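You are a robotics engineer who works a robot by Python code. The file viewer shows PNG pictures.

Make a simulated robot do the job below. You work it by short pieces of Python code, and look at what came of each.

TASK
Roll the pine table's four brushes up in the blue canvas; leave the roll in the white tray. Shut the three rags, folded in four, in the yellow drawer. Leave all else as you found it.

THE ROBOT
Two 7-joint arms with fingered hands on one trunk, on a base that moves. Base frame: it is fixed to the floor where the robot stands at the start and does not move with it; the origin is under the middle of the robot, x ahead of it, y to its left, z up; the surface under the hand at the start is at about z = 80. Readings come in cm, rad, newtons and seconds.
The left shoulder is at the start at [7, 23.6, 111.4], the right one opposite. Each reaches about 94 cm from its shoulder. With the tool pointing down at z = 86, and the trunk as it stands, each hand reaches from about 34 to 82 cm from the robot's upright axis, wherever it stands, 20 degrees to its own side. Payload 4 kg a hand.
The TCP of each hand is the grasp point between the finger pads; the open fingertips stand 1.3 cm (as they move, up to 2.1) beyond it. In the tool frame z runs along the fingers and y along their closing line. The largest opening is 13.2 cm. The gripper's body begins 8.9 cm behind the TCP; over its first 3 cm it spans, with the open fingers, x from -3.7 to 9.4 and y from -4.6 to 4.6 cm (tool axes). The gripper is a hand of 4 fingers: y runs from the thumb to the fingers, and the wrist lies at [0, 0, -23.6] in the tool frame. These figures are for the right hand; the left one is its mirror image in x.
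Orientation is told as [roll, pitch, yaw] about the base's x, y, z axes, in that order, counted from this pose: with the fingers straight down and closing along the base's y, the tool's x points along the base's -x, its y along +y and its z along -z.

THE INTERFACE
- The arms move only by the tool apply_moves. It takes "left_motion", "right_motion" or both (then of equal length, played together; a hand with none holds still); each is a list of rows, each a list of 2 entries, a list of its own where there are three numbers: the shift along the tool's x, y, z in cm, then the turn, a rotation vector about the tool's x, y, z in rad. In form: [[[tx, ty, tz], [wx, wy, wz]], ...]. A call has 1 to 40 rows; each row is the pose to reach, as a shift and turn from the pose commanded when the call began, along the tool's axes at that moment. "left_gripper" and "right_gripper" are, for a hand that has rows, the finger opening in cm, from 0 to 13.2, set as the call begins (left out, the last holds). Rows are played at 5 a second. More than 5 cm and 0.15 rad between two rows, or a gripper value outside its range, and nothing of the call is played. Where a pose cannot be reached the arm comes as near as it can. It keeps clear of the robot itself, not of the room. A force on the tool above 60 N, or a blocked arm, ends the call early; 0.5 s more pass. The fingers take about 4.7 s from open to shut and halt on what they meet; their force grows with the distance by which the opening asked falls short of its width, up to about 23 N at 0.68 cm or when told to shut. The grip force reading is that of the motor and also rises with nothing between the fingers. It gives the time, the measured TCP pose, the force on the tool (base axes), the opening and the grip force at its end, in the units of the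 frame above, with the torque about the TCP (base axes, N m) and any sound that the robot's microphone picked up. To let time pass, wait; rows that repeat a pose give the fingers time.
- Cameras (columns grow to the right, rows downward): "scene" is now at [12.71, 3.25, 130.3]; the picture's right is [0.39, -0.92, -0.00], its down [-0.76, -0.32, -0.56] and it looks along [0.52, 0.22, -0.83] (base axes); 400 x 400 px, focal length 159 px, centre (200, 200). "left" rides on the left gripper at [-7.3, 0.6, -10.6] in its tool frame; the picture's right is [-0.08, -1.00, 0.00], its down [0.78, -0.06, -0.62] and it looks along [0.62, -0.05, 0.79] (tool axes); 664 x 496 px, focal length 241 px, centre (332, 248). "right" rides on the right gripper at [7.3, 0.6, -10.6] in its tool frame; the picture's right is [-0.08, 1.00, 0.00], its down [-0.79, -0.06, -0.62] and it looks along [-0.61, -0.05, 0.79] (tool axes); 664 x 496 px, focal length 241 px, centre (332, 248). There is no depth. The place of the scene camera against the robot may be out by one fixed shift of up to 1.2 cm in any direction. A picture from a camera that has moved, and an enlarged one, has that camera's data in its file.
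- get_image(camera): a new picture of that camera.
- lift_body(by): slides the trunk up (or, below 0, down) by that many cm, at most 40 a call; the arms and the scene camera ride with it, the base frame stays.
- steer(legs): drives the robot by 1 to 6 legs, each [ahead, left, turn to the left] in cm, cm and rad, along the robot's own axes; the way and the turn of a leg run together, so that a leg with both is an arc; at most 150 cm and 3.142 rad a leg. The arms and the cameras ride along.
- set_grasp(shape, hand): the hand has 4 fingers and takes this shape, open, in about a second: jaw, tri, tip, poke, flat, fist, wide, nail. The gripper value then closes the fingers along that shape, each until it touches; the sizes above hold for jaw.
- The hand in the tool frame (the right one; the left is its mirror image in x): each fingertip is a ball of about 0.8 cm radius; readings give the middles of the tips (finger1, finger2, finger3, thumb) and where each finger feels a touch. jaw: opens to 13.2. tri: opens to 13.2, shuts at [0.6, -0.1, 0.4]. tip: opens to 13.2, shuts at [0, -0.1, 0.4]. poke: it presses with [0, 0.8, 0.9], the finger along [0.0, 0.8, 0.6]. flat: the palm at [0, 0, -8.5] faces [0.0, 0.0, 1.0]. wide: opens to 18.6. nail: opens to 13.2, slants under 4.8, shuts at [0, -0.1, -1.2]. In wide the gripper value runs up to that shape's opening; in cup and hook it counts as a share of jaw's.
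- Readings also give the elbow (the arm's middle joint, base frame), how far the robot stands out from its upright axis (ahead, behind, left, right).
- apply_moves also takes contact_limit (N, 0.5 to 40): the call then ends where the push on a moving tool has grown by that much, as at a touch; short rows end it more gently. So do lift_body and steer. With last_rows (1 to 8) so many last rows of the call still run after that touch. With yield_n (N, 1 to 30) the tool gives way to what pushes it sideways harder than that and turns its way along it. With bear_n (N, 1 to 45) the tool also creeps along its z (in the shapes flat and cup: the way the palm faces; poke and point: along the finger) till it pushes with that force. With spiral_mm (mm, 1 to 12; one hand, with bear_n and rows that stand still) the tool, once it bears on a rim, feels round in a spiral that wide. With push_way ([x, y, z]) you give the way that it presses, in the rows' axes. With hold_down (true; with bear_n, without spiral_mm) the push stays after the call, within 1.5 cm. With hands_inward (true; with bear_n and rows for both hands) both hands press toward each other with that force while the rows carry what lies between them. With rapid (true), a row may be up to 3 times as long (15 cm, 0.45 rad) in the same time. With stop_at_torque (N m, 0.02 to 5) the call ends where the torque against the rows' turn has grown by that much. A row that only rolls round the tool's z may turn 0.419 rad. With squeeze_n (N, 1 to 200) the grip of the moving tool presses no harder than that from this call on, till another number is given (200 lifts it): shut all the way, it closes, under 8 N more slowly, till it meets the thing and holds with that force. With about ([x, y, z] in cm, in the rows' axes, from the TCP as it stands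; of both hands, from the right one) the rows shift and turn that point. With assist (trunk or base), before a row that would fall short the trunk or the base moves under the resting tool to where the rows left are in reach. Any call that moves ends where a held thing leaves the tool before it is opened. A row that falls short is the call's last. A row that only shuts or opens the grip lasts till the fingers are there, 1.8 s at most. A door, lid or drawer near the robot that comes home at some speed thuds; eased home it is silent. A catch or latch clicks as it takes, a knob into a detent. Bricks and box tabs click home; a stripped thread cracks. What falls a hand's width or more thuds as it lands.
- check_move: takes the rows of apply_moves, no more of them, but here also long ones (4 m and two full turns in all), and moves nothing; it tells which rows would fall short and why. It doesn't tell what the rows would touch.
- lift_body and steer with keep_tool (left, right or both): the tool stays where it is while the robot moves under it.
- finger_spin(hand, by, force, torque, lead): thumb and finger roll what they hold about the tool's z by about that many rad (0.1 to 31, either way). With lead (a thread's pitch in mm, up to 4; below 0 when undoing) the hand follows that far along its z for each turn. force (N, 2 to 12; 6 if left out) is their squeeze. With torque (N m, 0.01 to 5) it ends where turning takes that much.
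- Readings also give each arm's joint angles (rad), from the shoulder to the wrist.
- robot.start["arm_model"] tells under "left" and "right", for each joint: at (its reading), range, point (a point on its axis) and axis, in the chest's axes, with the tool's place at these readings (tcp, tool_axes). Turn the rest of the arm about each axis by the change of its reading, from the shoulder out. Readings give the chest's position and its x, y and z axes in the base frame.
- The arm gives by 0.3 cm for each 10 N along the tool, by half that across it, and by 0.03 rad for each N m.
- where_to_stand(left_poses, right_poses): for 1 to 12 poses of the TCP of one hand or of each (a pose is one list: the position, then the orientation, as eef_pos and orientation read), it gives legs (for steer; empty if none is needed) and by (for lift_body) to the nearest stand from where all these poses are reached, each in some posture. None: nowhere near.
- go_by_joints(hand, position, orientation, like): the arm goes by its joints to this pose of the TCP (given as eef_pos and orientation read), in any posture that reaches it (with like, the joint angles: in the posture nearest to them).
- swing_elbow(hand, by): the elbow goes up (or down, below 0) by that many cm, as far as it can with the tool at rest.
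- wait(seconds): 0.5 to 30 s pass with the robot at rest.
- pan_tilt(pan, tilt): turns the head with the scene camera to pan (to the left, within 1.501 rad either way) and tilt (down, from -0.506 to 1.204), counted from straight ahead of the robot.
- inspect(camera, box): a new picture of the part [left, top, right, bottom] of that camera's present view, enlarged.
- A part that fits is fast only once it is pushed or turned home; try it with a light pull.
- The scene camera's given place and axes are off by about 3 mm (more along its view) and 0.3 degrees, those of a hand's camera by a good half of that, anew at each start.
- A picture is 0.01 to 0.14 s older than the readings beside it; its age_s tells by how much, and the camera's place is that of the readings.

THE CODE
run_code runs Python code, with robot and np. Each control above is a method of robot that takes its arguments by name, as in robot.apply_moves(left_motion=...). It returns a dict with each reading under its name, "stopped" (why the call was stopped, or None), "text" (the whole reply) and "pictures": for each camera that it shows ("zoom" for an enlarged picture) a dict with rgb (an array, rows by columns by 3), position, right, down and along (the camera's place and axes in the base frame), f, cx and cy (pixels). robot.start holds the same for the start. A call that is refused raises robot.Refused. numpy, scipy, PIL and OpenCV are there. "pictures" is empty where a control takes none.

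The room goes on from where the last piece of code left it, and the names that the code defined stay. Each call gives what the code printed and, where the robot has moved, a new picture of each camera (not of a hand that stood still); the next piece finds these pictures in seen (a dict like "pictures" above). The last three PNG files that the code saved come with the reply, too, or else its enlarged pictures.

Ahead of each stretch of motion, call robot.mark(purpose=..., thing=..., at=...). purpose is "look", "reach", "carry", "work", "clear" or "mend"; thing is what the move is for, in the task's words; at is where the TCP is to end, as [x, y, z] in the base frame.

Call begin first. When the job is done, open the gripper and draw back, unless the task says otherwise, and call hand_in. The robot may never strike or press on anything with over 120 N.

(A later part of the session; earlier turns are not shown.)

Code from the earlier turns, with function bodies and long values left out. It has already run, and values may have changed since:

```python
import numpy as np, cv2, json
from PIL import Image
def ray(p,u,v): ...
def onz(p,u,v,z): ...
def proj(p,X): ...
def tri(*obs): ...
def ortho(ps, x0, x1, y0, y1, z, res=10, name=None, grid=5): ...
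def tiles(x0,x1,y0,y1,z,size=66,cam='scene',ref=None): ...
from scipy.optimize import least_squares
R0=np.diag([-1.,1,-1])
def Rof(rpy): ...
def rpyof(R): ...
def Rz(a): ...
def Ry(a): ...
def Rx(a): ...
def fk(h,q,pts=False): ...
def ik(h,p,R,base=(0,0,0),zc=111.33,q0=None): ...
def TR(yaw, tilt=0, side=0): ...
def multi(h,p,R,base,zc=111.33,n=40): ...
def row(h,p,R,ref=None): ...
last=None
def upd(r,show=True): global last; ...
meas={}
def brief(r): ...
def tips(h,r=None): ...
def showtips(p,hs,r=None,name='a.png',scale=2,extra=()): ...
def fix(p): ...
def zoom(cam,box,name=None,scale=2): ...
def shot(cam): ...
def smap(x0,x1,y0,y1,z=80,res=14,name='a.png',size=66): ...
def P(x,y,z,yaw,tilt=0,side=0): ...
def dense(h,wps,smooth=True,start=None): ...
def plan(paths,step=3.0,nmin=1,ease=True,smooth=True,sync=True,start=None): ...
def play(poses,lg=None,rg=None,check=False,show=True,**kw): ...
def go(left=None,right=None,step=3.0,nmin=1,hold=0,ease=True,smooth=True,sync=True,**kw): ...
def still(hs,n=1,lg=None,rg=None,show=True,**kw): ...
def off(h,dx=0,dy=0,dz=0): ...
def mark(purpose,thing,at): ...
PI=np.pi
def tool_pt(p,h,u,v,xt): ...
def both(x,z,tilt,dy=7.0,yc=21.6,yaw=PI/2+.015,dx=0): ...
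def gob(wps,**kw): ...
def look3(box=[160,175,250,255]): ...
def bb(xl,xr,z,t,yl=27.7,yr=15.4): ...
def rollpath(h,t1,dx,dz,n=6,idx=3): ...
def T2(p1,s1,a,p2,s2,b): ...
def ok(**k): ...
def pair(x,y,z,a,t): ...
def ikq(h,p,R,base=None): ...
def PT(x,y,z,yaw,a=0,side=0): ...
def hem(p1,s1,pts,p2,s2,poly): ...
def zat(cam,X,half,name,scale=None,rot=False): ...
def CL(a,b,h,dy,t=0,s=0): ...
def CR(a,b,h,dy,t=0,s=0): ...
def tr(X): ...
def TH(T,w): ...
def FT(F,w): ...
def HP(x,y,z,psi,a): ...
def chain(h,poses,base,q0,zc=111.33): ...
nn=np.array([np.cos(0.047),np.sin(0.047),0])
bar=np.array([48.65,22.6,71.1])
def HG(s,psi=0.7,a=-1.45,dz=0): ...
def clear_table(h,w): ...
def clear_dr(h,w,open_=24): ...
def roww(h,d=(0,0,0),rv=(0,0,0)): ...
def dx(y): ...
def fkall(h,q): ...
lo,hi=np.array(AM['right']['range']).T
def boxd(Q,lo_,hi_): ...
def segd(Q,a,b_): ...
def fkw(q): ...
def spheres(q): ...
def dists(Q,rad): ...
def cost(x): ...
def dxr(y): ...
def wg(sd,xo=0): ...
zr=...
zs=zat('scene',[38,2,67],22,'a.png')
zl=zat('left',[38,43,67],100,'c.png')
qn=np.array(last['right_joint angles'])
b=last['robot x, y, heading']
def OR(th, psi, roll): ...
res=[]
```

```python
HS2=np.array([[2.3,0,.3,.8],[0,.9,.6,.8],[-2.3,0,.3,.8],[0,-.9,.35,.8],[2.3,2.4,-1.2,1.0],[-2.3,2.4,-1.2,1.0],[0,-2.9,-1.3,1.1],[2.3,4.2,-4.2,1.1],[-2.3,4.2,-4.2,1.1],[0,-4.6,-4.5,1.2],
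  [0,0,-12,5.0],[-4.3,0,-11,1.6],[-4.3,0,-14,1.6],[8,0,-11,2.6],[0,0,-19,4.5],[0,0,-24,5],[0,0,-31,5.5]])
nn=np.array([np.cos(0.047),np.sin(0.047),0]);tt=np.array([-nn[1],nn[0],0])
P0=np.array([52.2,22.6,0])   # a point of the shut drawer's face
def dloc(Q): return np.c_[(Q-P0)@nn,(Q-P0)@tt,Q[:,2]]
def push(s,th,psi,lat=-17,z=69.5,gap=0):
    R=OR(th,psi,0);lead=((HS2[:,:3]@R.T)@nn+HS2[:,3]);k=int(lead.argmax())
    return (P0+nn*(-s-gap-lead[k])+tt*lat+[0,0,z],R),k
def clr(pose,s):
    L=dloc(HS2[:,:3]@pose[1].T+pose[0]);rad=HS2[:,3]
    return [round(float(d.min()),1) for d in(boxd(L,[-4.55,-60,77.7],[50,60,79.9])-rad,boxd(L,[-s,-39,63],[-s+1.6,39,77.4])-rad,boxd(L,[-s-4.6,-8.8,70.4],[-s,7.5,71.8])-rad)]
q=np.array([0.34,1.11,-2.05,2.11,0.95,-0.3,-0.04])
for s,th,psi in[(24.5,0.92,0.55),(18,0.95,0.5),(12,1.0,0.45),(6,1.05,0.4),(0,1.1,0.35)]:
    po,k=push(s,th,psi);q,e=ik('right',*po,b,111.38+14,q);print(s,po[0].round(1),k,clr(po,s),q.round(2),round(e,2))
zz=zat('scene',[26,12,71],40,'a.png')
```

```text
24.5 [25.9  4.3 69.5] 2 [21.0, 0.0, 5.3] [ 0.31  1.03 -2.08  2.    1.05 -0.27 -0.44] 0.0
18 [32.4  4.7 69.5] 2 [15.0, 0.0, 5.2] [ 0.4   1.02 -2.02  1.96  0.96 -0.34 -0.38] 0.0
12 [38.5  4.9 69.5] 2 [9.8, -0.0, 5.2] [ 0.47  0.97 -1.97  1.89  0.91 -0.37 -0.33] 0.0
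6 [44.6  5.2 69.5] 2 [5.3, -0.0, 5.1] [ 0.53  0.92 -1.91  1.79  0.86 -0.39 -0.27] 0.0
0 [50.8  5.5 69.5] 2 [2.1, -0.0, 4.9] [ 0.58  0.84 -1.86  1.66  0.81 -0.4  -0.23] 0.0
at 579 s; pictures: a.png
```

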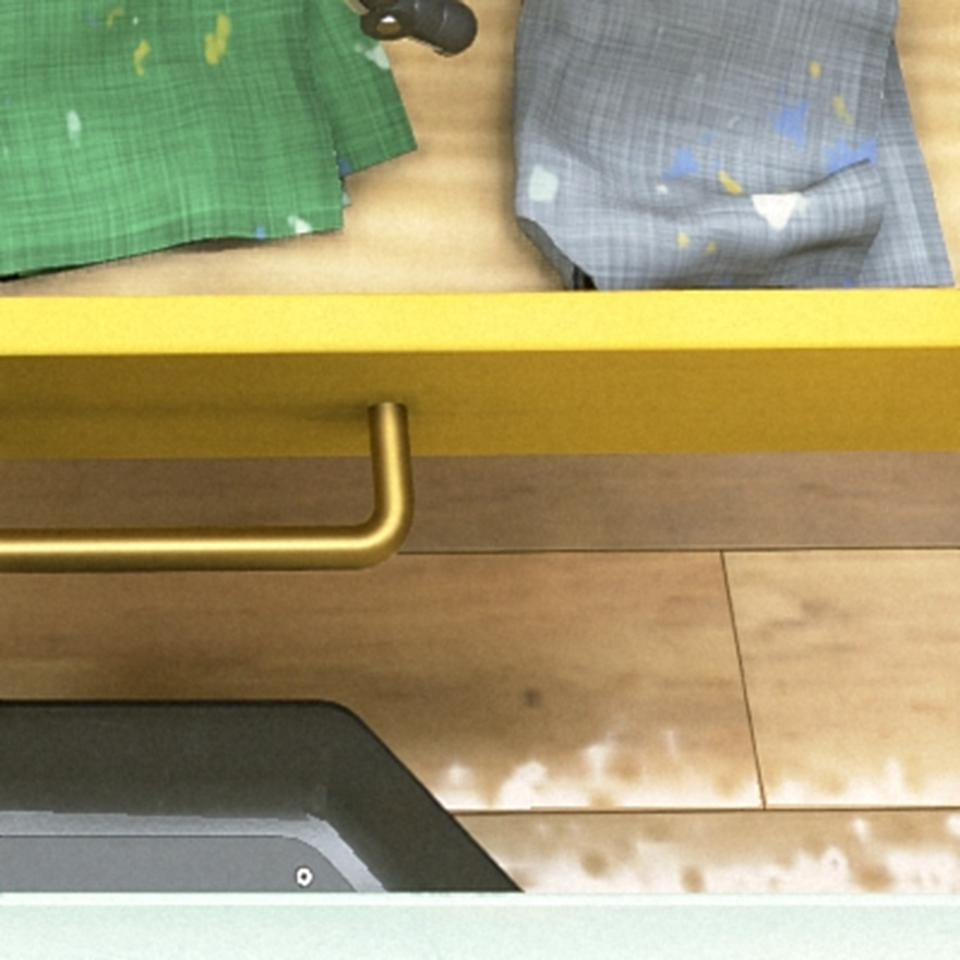

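```python
mark('reach','yellow drawer',push(24.5,0.92,0.55)[0][0])
r=upd(robot.lift_body(by=14,keep_tool='right'))
print(r['chest position'],r['right_joint angles'])
st=push(24.5,0.92,0.55,gap=1.2)[0]
wa=[(np.array([36,10,82.5]),PT(0,0,0,0.047,-0.12,0.02)[1]),(np.array([29,6.5,83]),OR(0.45,0.3,0)),(np.array([23.3,4.3,78.5]),OR(0.75,0.55,0)),(np.array([22.8,4,72.5]),OR(0.9,0.55,0)),st]
pl=plan({'right':wa},2.6)['right']
print(len(pl),np.min([clr(po,24.5) for po in pl],0),ok(right=wa))
q=np.array(r['right_joint angles'])
for i,po in enumerate(pl):
    q,e=ik('right',*po,b,r['chest position'][2],q)
    if i%2==0: print(po[0].round(1),q.round(2),round(e,2))
```

```text
t 582.2 stopped: None
  l [38.07, 46.09, 100.92] [-0.206, -0.098, 0.073] F [0.3, 0.5, -0.3] w 1.22 gf 0.1
  r [38.6, 11.55, 79.9] [-0.258, 0.173, 0.003] F [0.5, 0.4, 0.2] w 2.75 gf 0.1
[0.03, 21.41, 125.21] [1.724, 0.115, -2.285, 1.847, -1.096, 0.171, 1.665]
right hand would fall short: row 7, 8, 9, 10, 11, 12, 13, 14, 15, 16 (row 7: joint 4, 5 at its end (1 is at the shoulder); short by 0.8 cm and 0.052 rad; another posture of the arm reaches the last pose; with assist the robot looks for a place from which the rows are in reach)
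right fingertips at the last pose, as now bent (base frame): [[22.9, 6.8, 68.6], [24.6, 6.4, 70.2], [26.2, 6.1, 71.7], [25.4, 2.4, 68.4]]
18 [6.4 1.2 5.6] False
[38.3 11.4 80.3] [ 1.73  0.13 -2.28  1.88 -1.09  0.14  1.68] 0.0
[36.7 10.4 82.2] [ 1.79  0.23 -2.27  2.11 -1.05 -0.06  1.78] 0.0
[34.5  9.2 82.7] [ 1.8   0.31 -2.31  2.32 -1.01 -0.35  1.87] 0.0
[32.   7.9 82.9] [ 1.42  0.56 -1.99  2.47 -1.43 -0.71  1.93] 0.28
[29.4  6.7 83. ] [ 1.2   0.66 -1.95  2.47 -1.43 -1.03  1.83] 3.62
[26.   5.3 81.8] [ 1.19  0.43 -2.53  2.47 -1.43 -1.73  2.33] 3.52
[23.4  4.3 78.7] [ 1.04  0.53 -2.53  2.46 -1.43 -1.97  2.27] 1.35
[22.8  4.  74. ] [ 0.95  0.45 -2.53  2.29 -1.43 -1.97  2.35] 3.6
[24.   4.2 70.2] [ 0.89  0.38 -2.53  2.13 -1.43 -1.97  2.42] 4.65
at 582 s; pictures: scene, left
```

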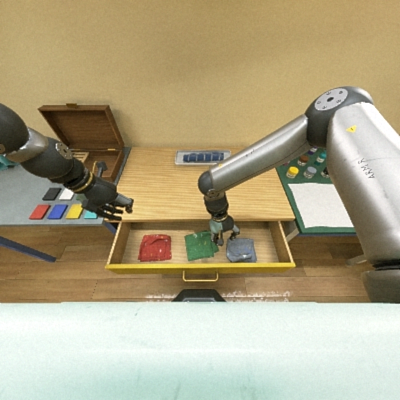

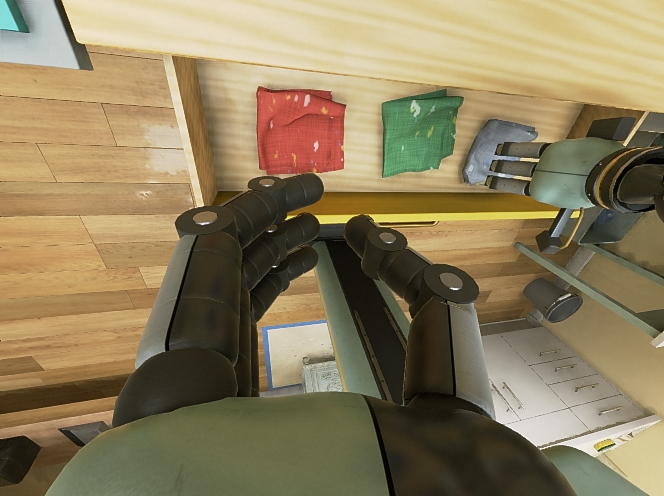

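```python
ZC=last['chest position'][2];b=last['robot x, y, heading']
def fkw(q):
    T,RT,P_=fk('right',q,True);Rb=Rz(b[2]);o=np.array([b[0]+.44,b[1]+.13,ZC]);return P_@Rb.T+o,Rb@T+o,Rb@RT
HS=HS2.copy();HS[:10,3]+=0.3
def dists(Q,rad):
    dr=boxd(Q,[27.9,-16.5,62],[55,60,77.5])-rad
    tb=np.minimum(boxd(Q,[46.5,-23,70],[100,70,80.2]),boxd(Q,[42,-90,60],[100,-23,80.5]))-rad
    br=segd(Q,[24.9,13.5,71.1],[24.2,30.5,71.1])-0.6-rad
    ch=boxd(Q,[-12,5,ZC-10],[17,38,ZC+14])-rad
    col=boxd(Q,[-20,11,0],[-1,31,ZC-10])-rad
    return dr,tb,br,ch,col
q0=np.array(last['right_joint angles']);q0c=q0.copy()
st=push(24.5,0.92,0.55,gap=1.5)[0]
q1,e=ik('right',*st,b,ZC,[0.31,1.03,-2.08,2.0,1.05,-0.27,-0.44]);print(q1.round(2),e)
N=14
def cost(x):
    qs=np.vstack([q0c,x.reshape(-1,7),q1]);res=[];Ts=[];Rs=[]
    for i,q in enumerate(qs):
        Q,rad,T,RT=spheres(q);Ts.append(T);Rs.append(RT)
        if 0<i<N:
            dr,tb,br,ch,col=dists(Q,rad);m=min(1.2+0.7*i,1.2+0.7*(N-i),3.0)
            res+= [3*np.maximum(m-dr,0),3*np.maximum(min(m,2.5)-tb,0),3*np.maximum(m-br,0),2*np.maximum(3-ch,0),2*np.maximum(2-col,0)]
    Ts=np.array(Ts);Rs=np.array(Rs)
    res+=[(np.diff(qs,axis=0)*[8,8,6,8,5,5,4]).ravel(),(np.diff(qs,2,axis=0)*14).ravel(),0.6*np.diff(Ts,axis=0).ravel(),0.6*np.diff(Ts,2,axis=0).ravel(),9*np.diff(Rs,axis=0).ravel()]
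    return np.concatenate(res)
best=[]
for bump in ([0.2,0.8,0,0.4,0,0,0],[0.3,0.5,0,0.5,0,0.4,0]):
    ts=np.linspace(0,1,N+1)[1:-1,None]
    x0=np.clip(q0c+(q1-q0c)*ts+np.array(bump)*np.sin(PI*ts),lo+.13,hi-.13)
    s=least_squares(cost,x0.ravel(),bounds=(np.tile(lo+.1,N-1),np.tile(hi-.1,N-1)),max_nfev=30)
    best.append((s.cost,s.x));print(round(s.cost,1))
xs=min(best,key=lambda a:a[0])[1];QS=np.vstack([q0c,xs.reshape(-1,7),q1])
for q in QS:
    Q,rad,T,RT=spheres(q);print(T.round(0),RT[:,2].round(1),q.round(2),[round(float(d.min()),1) for d in dists(Q,rad)])
```

```text
[ 0.28  1.03 -2.1   2.01  1.09 -0.26 -0.47] 5.402234584225426e-06
58.0
58.1
[39. 11. 80.] [-0.2 -0.3 -1. ] [ 1.72  0.12 -2.28  1.85 -1.1   0.17  1.66] [0.7, 4.3, 13.0, 19.9, 30.8]
[37. 11. 81.] [-0.2 -0.1 -1. ] [ 1.72  0.28 -2.22  1.98 -1.05  0.1   1.58] [1.9, 6.3, 12.5, 19.7, 29.3]
[35. 11. 82.] [-0.2  0.  -1. ] [ 1.69  0.45 -2.18  2.1  -1.    0.02  1.49] [2.6, 8.4, 11.8, 18.2, 27.5]
[33. 11. 82.] [-0.2  0.2 -1. ] [ 1.65  0.61 -2.14  2.2  -0.94 -0.05  1.38] [3.0, 10.5, 11.1, 16.2, 25.5]
[31. 11. 82.] [-0.2  0.3 -0.9] [ 1.58  0.77 -2.13  2.28 -0.86 -0.12  1.24] [3.1, 12.8, 10.3, 14.1, 23.5]
[28. 11. 82.] [-0.2  0.4 -0.9] [ 1.5   0.92 -2.12  2.35 -0.76 -0.17  1.07] [3.0, 15.1, 9.7, 12.6, 21.4]
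[26. 11. 82.] [-0.1  0.5 -0.9] [ 1.41  1.05 -2.13  2.39 -0.65 -0.21  0.88] [2.9, 17.0, 8.9, 11.9, 19.2]
[24. 11. 81.] [-0.1  0.6 -0.8] [ 1.29  1.16 -2.15  2.41 -0.5  -0.25  0.68] [2.8, 18.5, 8.0, 12.2, 17.1]
[22. 11. 80.] [-0.   0.6 -0.8] [ 1.15  1.24 -2.17  2.41 -0.33 -0.3   0.47] [2.9, 19.9, 7.1, 13.1, 15.3]
[22. 10. 78.] [ 0.1  0.6 -0.8] [ 1.    1.28 -2.19  2.39 -0.12 -0.33  0.26] [3.0, 20.9, 5.9, 14.7, 14.1]
[21.  9. 76.] [ 0.2  0.6 -0.8] [ 0.85  1.28 -2.2   2.34  0.11 -0.34  0.07] [3.1, 21.7, 5.0, 16.8, 13.4]
[22.  8. 74.] [ 0.3  0.6 -0.7] [ 0.69  1.26 -2.19  2.29  0.36 -0.33 -0.1 ] [3.0, 21.6, 4.6, 18.9, 13.0]
[22.  7. 72.] [ 0.4  0.6 -0.7] [ 0.54  1.2  -2.17  2.21  0.61 -0.31 -0.24] [2.6, 21.2, 4.7, 21.0, 12.8]
[23.  6. 71.] [ 0.5  0.5 -0.7] [ 0.4   1.13 -2.14  2.12  0.85 -0.28 -0.36] [1.8, 20.4, 5.4, 23.0, 13.0]
[24.  4. 69.] [ 0.7  0.4 -0.6] [ 0.28  1.03 -2.1   2.01  1.09 -0.26 -0.47] [0.6, 19.2, 6.2, 25.1, 13.6]
at 582 s; pictures: none, as the robot has not moved
```

```python
_,T0_,R0_=fkw(q0);wa=[]
for i,q in enumerate(QS[1:],1):
    _,T,RT=fkw(q);t=i/N
    wa.append((T+(meas['right'][0]-T0_)*(1-t)**2,RT))
wa[-1]=st
pl=plan({'right':wa},2.4)['right'];c=np.min([clr(po,24.5) for po in pl],0);g=ok(right=wa);print(len(pl),c,g)
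if g and c.min()>1.0:
    mark('reach','yellow drawer',st[0])
    r=play({'right':pl},rg=0.0,squeeze_n=200)
    print(r['right_joint angles'])
    wp=[push(s,th,psi)[0] for s,th,psi in[(24.5,0.92,0.55),(18,0.95,0.5),(12,1.0,0.45),(6,1.05,0.4),(-1,1.1,0.35)]]
    print(ok(right=wp))
```

```text
23 [6.4 1.5 3.7] True
t 587.8 stopped: None
  l [38.06, 45.98, 100.96] [-0.204, -0.097, 0.073] F [0.3, 0.5, 0.1] w 1.22 gf 0.0
  r [24.4, 4.3, 69.59] [0.6, -0.745, -0.197] F [-3.0, 0.4, -2.6] w 0.0 gf 3.1
[0.276, 1.033, -2.089, 2.007, 1.086, -0.251, -0.469]
True
at 588 s; pictures: scene, right
```

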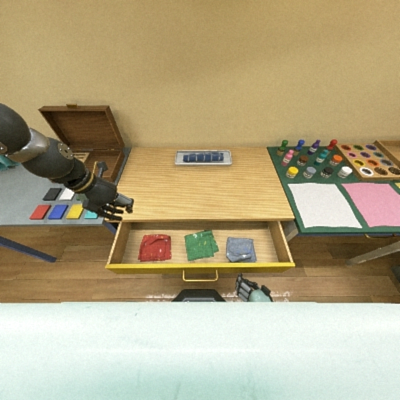

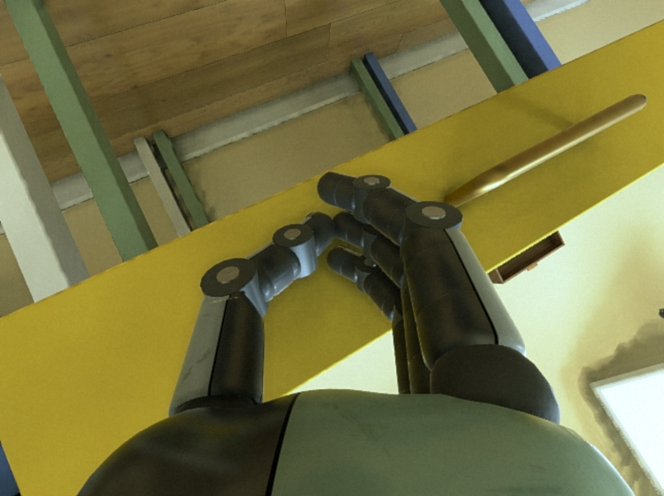

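```python
T=smap(27,51,-12,56,z=67,res=15,name='a.png',size=50)
F0=np.array(last['right_force'])
wp=[push(s,th,psi)[0] for s,th,psi in[(23,0.92,0.55),(18,0.95,0.5),(12,1.0,0.45),(6,1.05,0.4),(2.5,1.08,0.37)]]
mark('work','yellow drawer',push(0,1.1,0.35)[0][0])
r=go(right=wp,step=1.2)
print(np.array(r['right_force'])-F0,r['right_fingertips'],r.get('right_touch'));print(r['text'][:300])
zz=zat('scene',[49,14,73],40,'b.png')
```

```text
t 592.6 stopped: None
  l [38.01, 46.0, 100.98] [-0.204, -0.097, 0.073] F [0.3, 0.6, -0.2] w 1.22 gf 0.0
  r [47.15, 5.56, 69.06] [0.588, -0.957, -0.255] F [-19.8, 2.6, -7.9] w 0.0 gf 3.6
   | right_touch: [-, -, [-2.8, 0.01, 1.17], -]
[-16.8   2.2  -5.3] [[2.3, 0.29, 0.37], [0.01, 0.67, 0.57], [-2.32, 0.16, 0.28], [0.0, -0.7, 0.31]] [None, None, [-2.8, 0.01, 1.17], None]
time: 592.6
left_eef_pos: [38.01, 46.0, 100.98]
left_orientation: [-0.204, -0.097, 0.073]
left_force: [0.3, 0.6, -0.2]
left_wrist_torque: [-0.1, 0.05, -0.03]
left_grip_width: 1.22
left_gripper_force: 0.0
left_shape: jaw
left_fingertips: [[-2.24, 1.37, 0.44], [0.02, 1.4, 0.54], [2.22, 1.43, 0.6], [0.
at 593 s; pictures: scene, right, a.png, b.png
```

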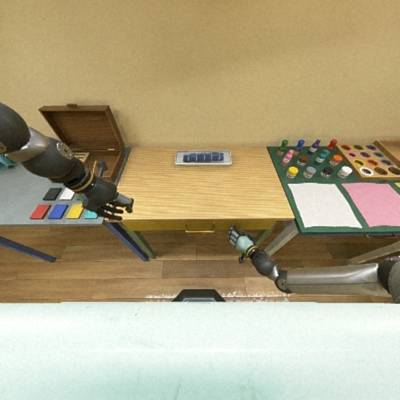

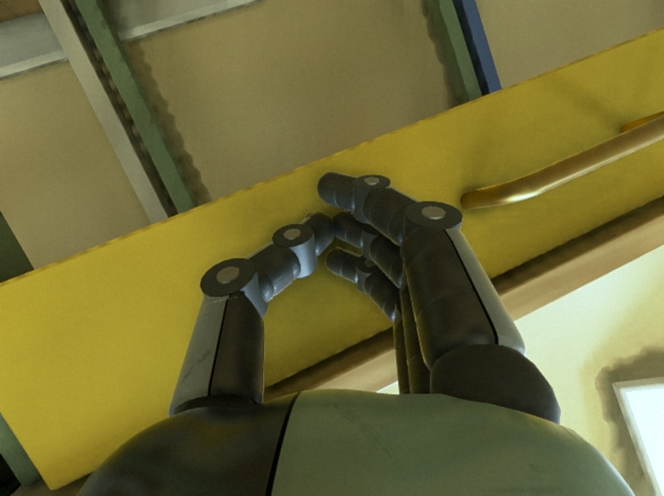

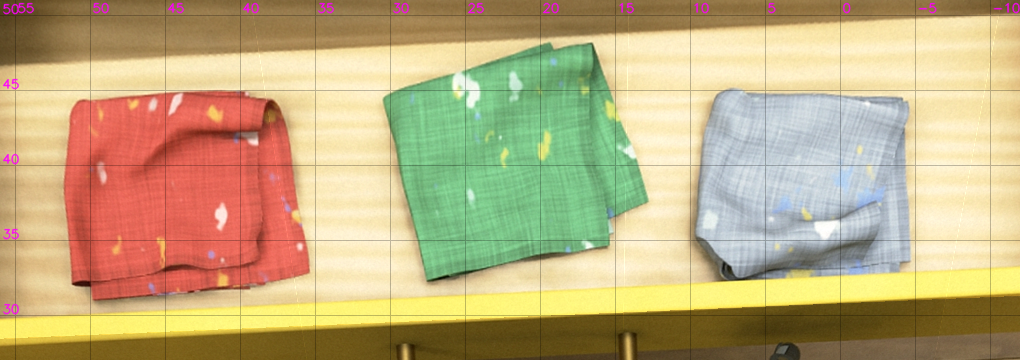

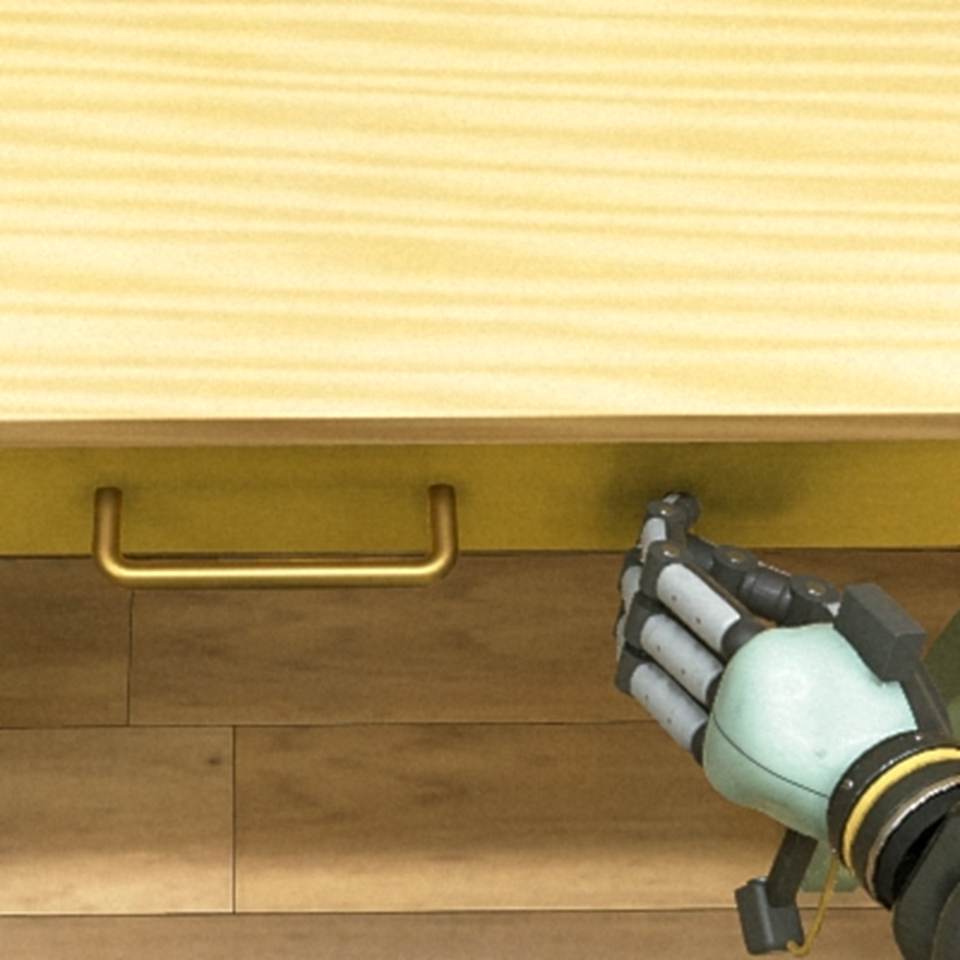

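```python
rows=[roww('right',d=nn*0.4*(i+1),rv=-tt*0.03*min(1,(i+1)/8)) for i in range(14)]
r=upd(robot.apply_moves(right_motion=rows,contact_limit=14))
print(np.array(r['right_force'])-F0,r.get('right_touch'));print([l for l in r['text'].split('\n') if 'sound' in l or 'stop' in l or 'robot x' in l])
print(dloc(tips('right')))
zz=zat('scene',[49,14,73],40,'b.png')
```

```text
t 595.5 stopped: stopped in row 12 (right hand): the force on the tool changed by as much as was asked; the commanded pose now lies on the row's line, as far along as the tool got
  l [38.1, 46.0, 100.93] [-0.204, -0.096, 0.073] F [0.1, 0.7, -0.1] w 1.22 gf 0.2
  r [50.36, 5.9, 68.86] [0.604, -0.989, -0.26] F [-9.9, 0.9, -3.8] w 0.0 gf 3.1
   | right_touch: [-, -, [-2.79, -0.13, 1.22], -]
   | heard: thud
[-6.9  0.5 -1.2] [None, None, [-2.79, -0.13, 1.22], None]
['robot x, y, heading: [-0.41, 20.87, 0.045]', "stopped in row 12 (right hand): the force on the tool changed by as much as was asked; the commanded pose now lies on the row's line, as far along as the tool got"]
[[ -3.58 -15.82  66.86]
 [ -2.29 -15.78  68.8 ]
 [ -1.21 -16.74  70.72]
 [ -2.22 -17.14  68.5 ]]
at 596 s; pictures: scene, right, b.png
```

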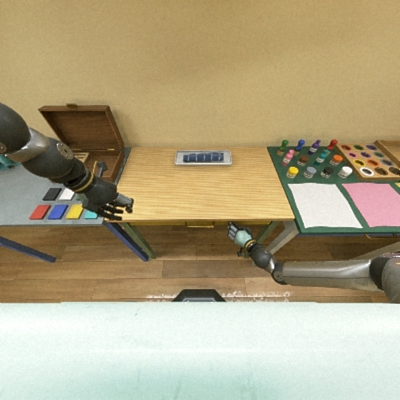

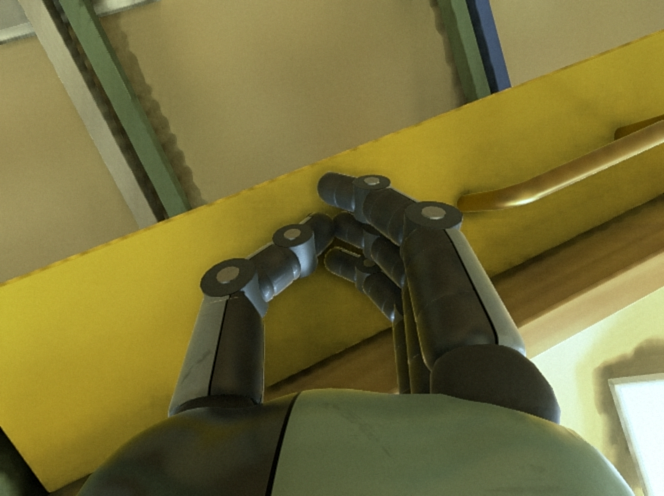

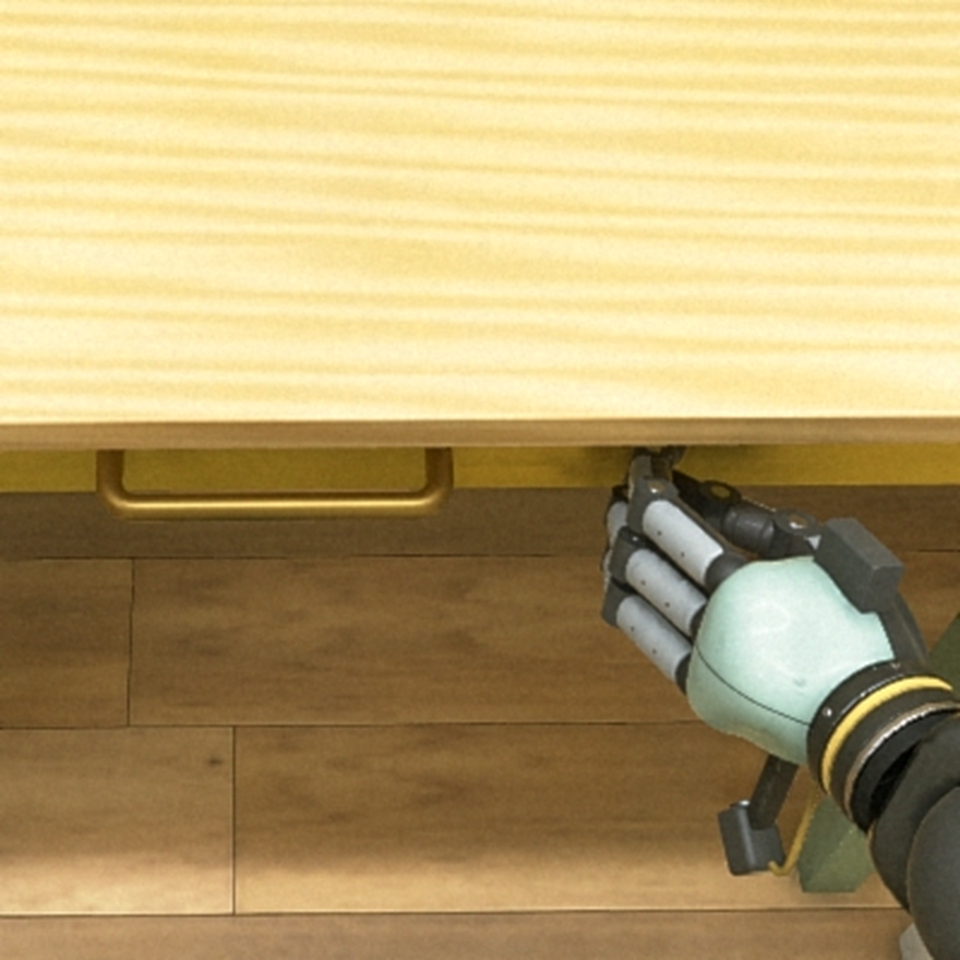

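```python
for u in(150,275,400): 
    X=onz(zz,u/2.4,(509-(u-150)/250*3)/2.4,71.1);print(X.round(2),'along the runner:',round(float((X-bar)@nn),2))
zr=zoom('right',[0,250,280,460],'a.png',1.5)
zr2=zoom('right',[420,20,664,330],'c.png',1.5)
```

```text
[48.06 27.85 71.1 ] along the runner: -0.34
[48.35 22.62 71.1 ] along the runner: -0.3
[48.64 17.38 71.1 ] along the runner: -0.25
at 596 s; pictures: a.png, c.png
```

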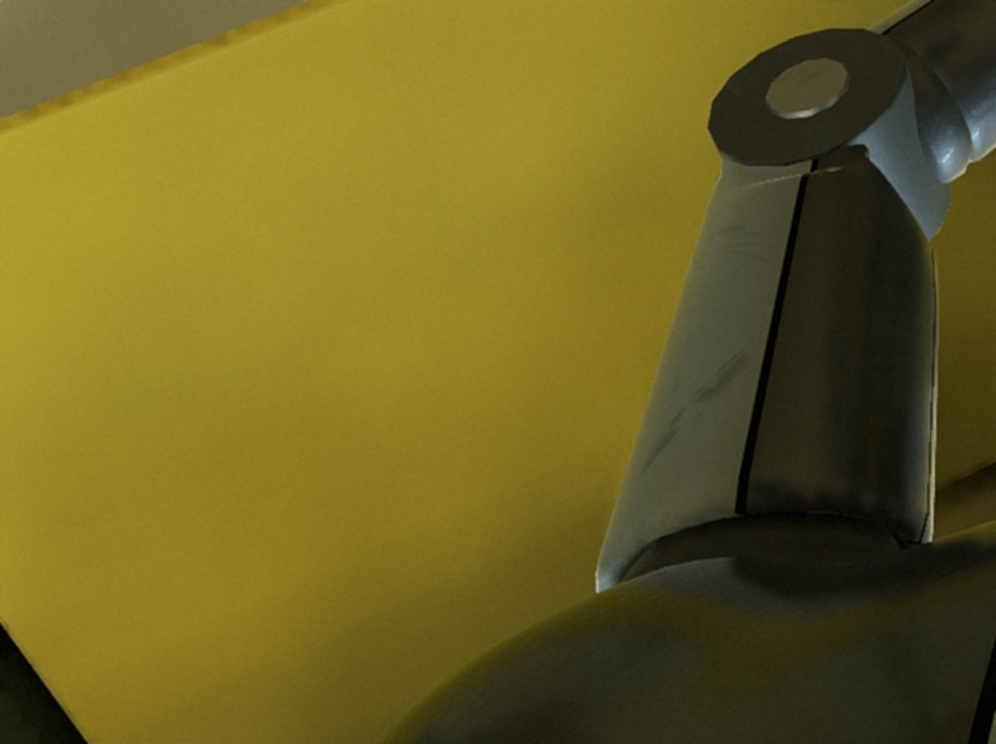

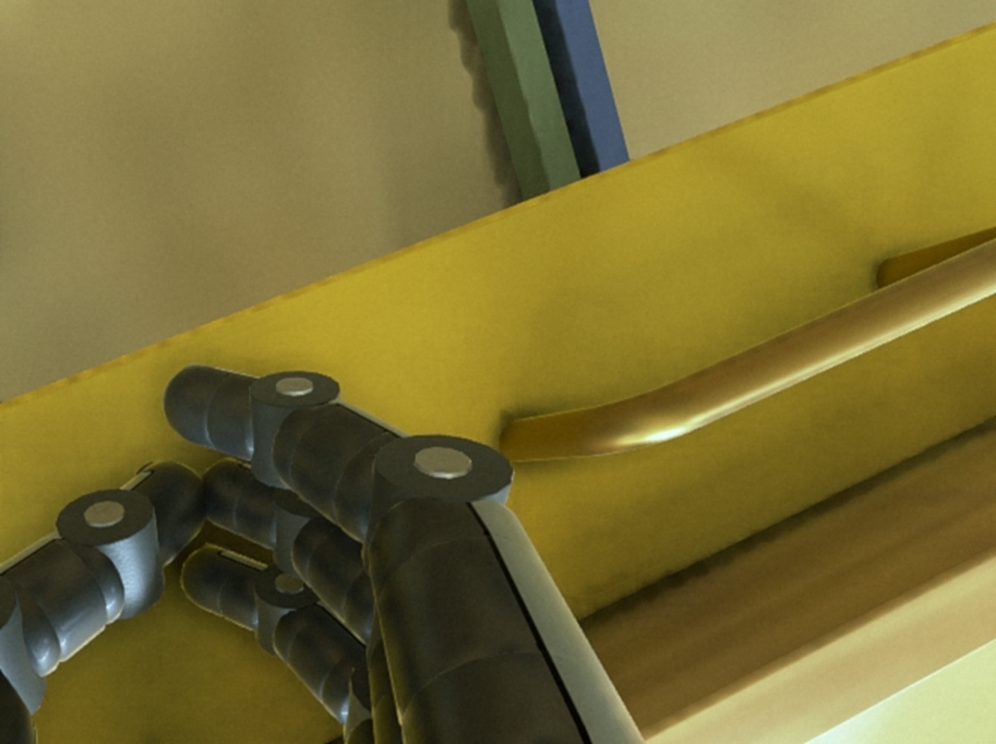

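```python
X=onz(zz,275/2.4,420/2.4,79.9);print('table edge',X.round(2),'off by',round(float(X[0]-(47.65-0.047*(X[1]-22.5))),2))
p,R=meas['right']
wb=[(p-nn*6-tt*1.0+[0,0,0.3],R),(p-nn*16-tt*4+[0,0,2.0],OR(1.05,0.45,0))]
print(ok(right=wb),[clr(po,0) for po in wb])
```

```text
table edge [47.69 22.59 79.9 ] off by 0.05
True [[5.9, 6.4, 7.5], [12.7, 16.2, 16.6]]
at 596 s; pictures: scene
```

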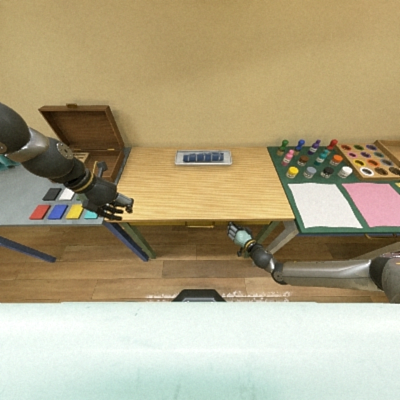

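```python
mark('clear','yellow drawer',wb[-1][0])
pl=plan({'right':wb},2.2)['right']
r=play({'right':pl,'left':[meas['left']]*len(pl)},rg=6.0,lg=6.0)
s=shot('scene');Image.fromarray(s['rgb'][100:310]).resize((1200,630),Image.LANCZOS).save('a.png')
zt=zat('scene',[88,22,82],34,'b.png')
zz=zat('scene',[49,22,73],40,'c.png')
```

```text
t 598.0 stopped: None
  l [38.05, 45.98, 100.97] [-0.204, -0.097, 0.073] F [0.0, 0.4, 0.0] w 5.88 gf 0.1
  r [34.88, 1.12, 70.99] [0.648, -0.892, -0.274] F [-3.0, 0.6, -2.7] w 5.98 gf 0.0
at 598 s; pictures: scene, right, left, a.png, b.png, c.png
```

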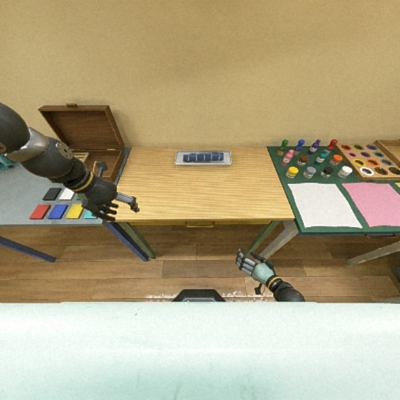

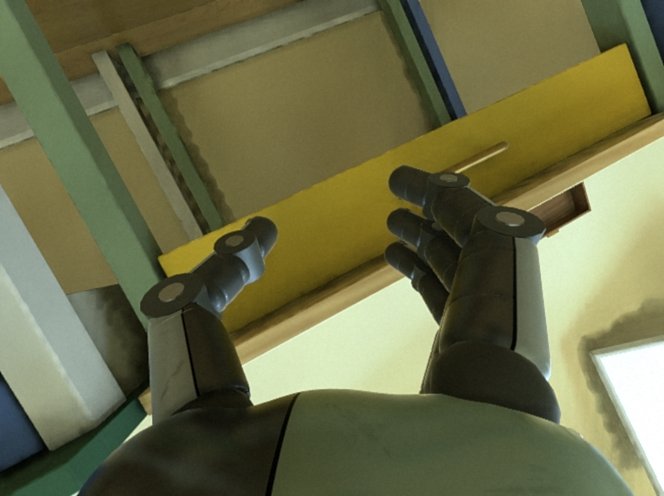

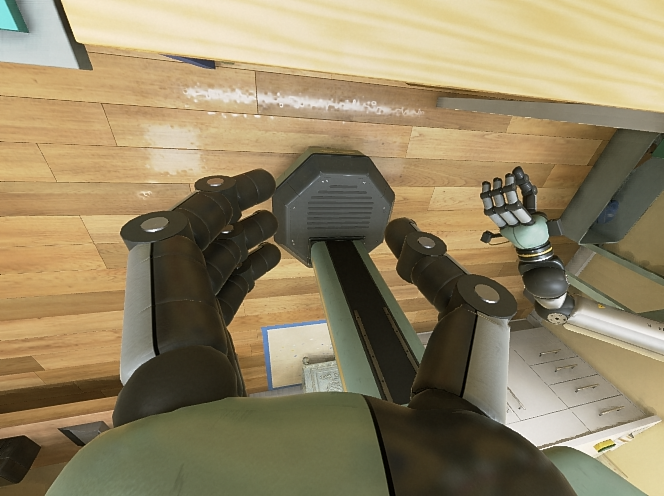

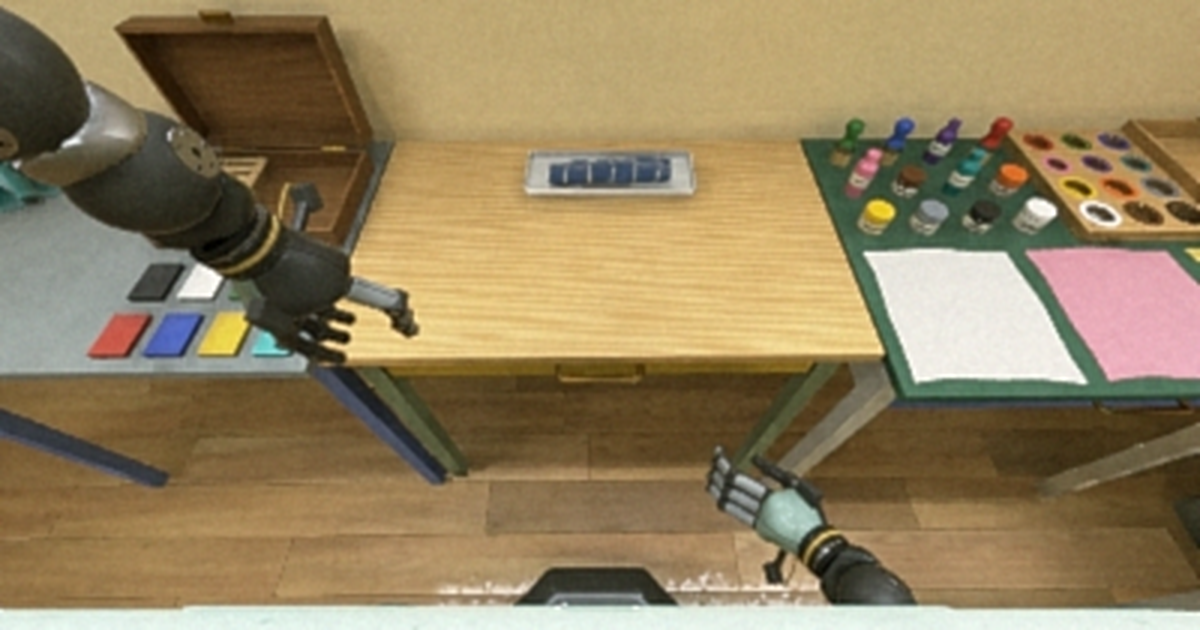

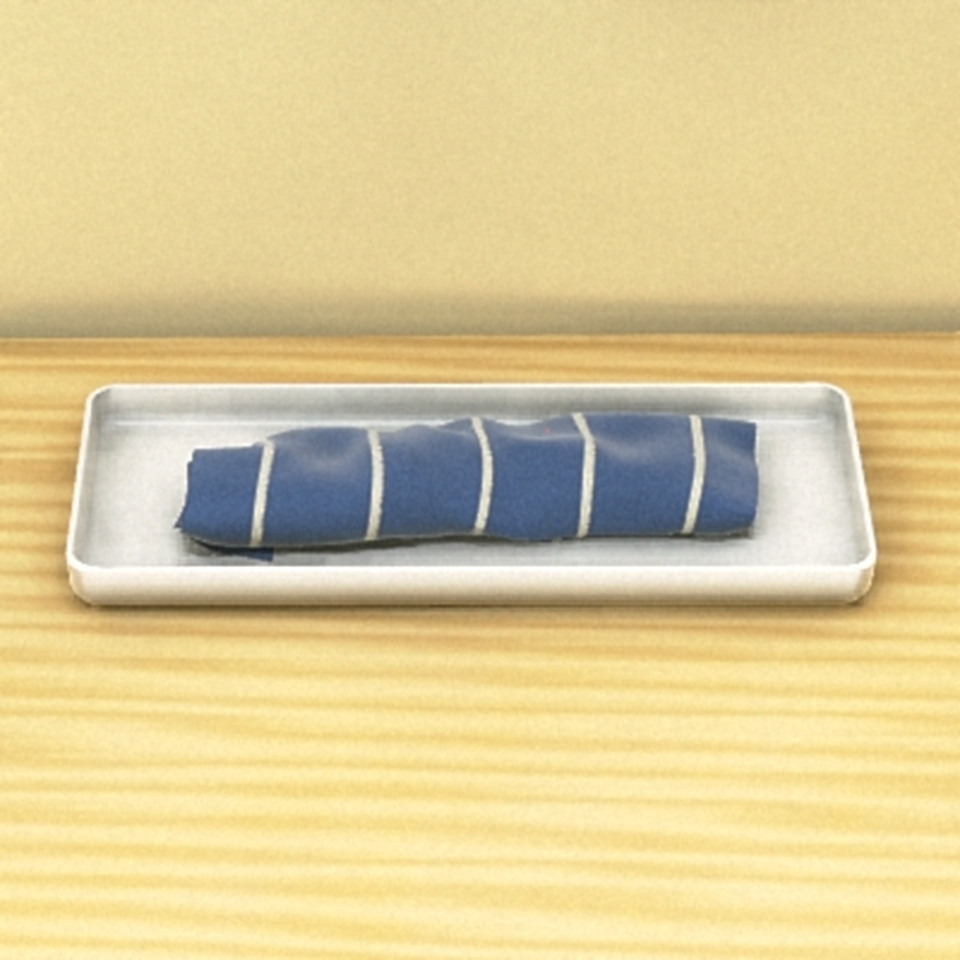

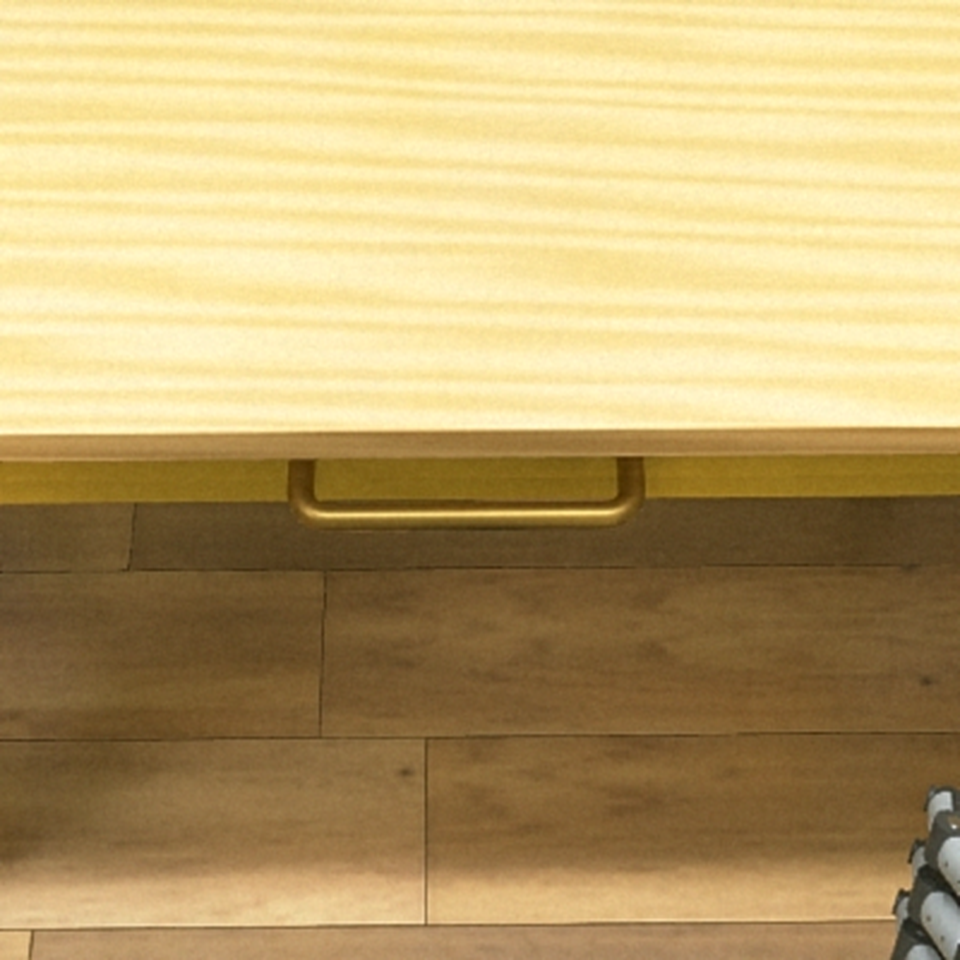

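Request:
hand_in()

```text
Handed in.
```

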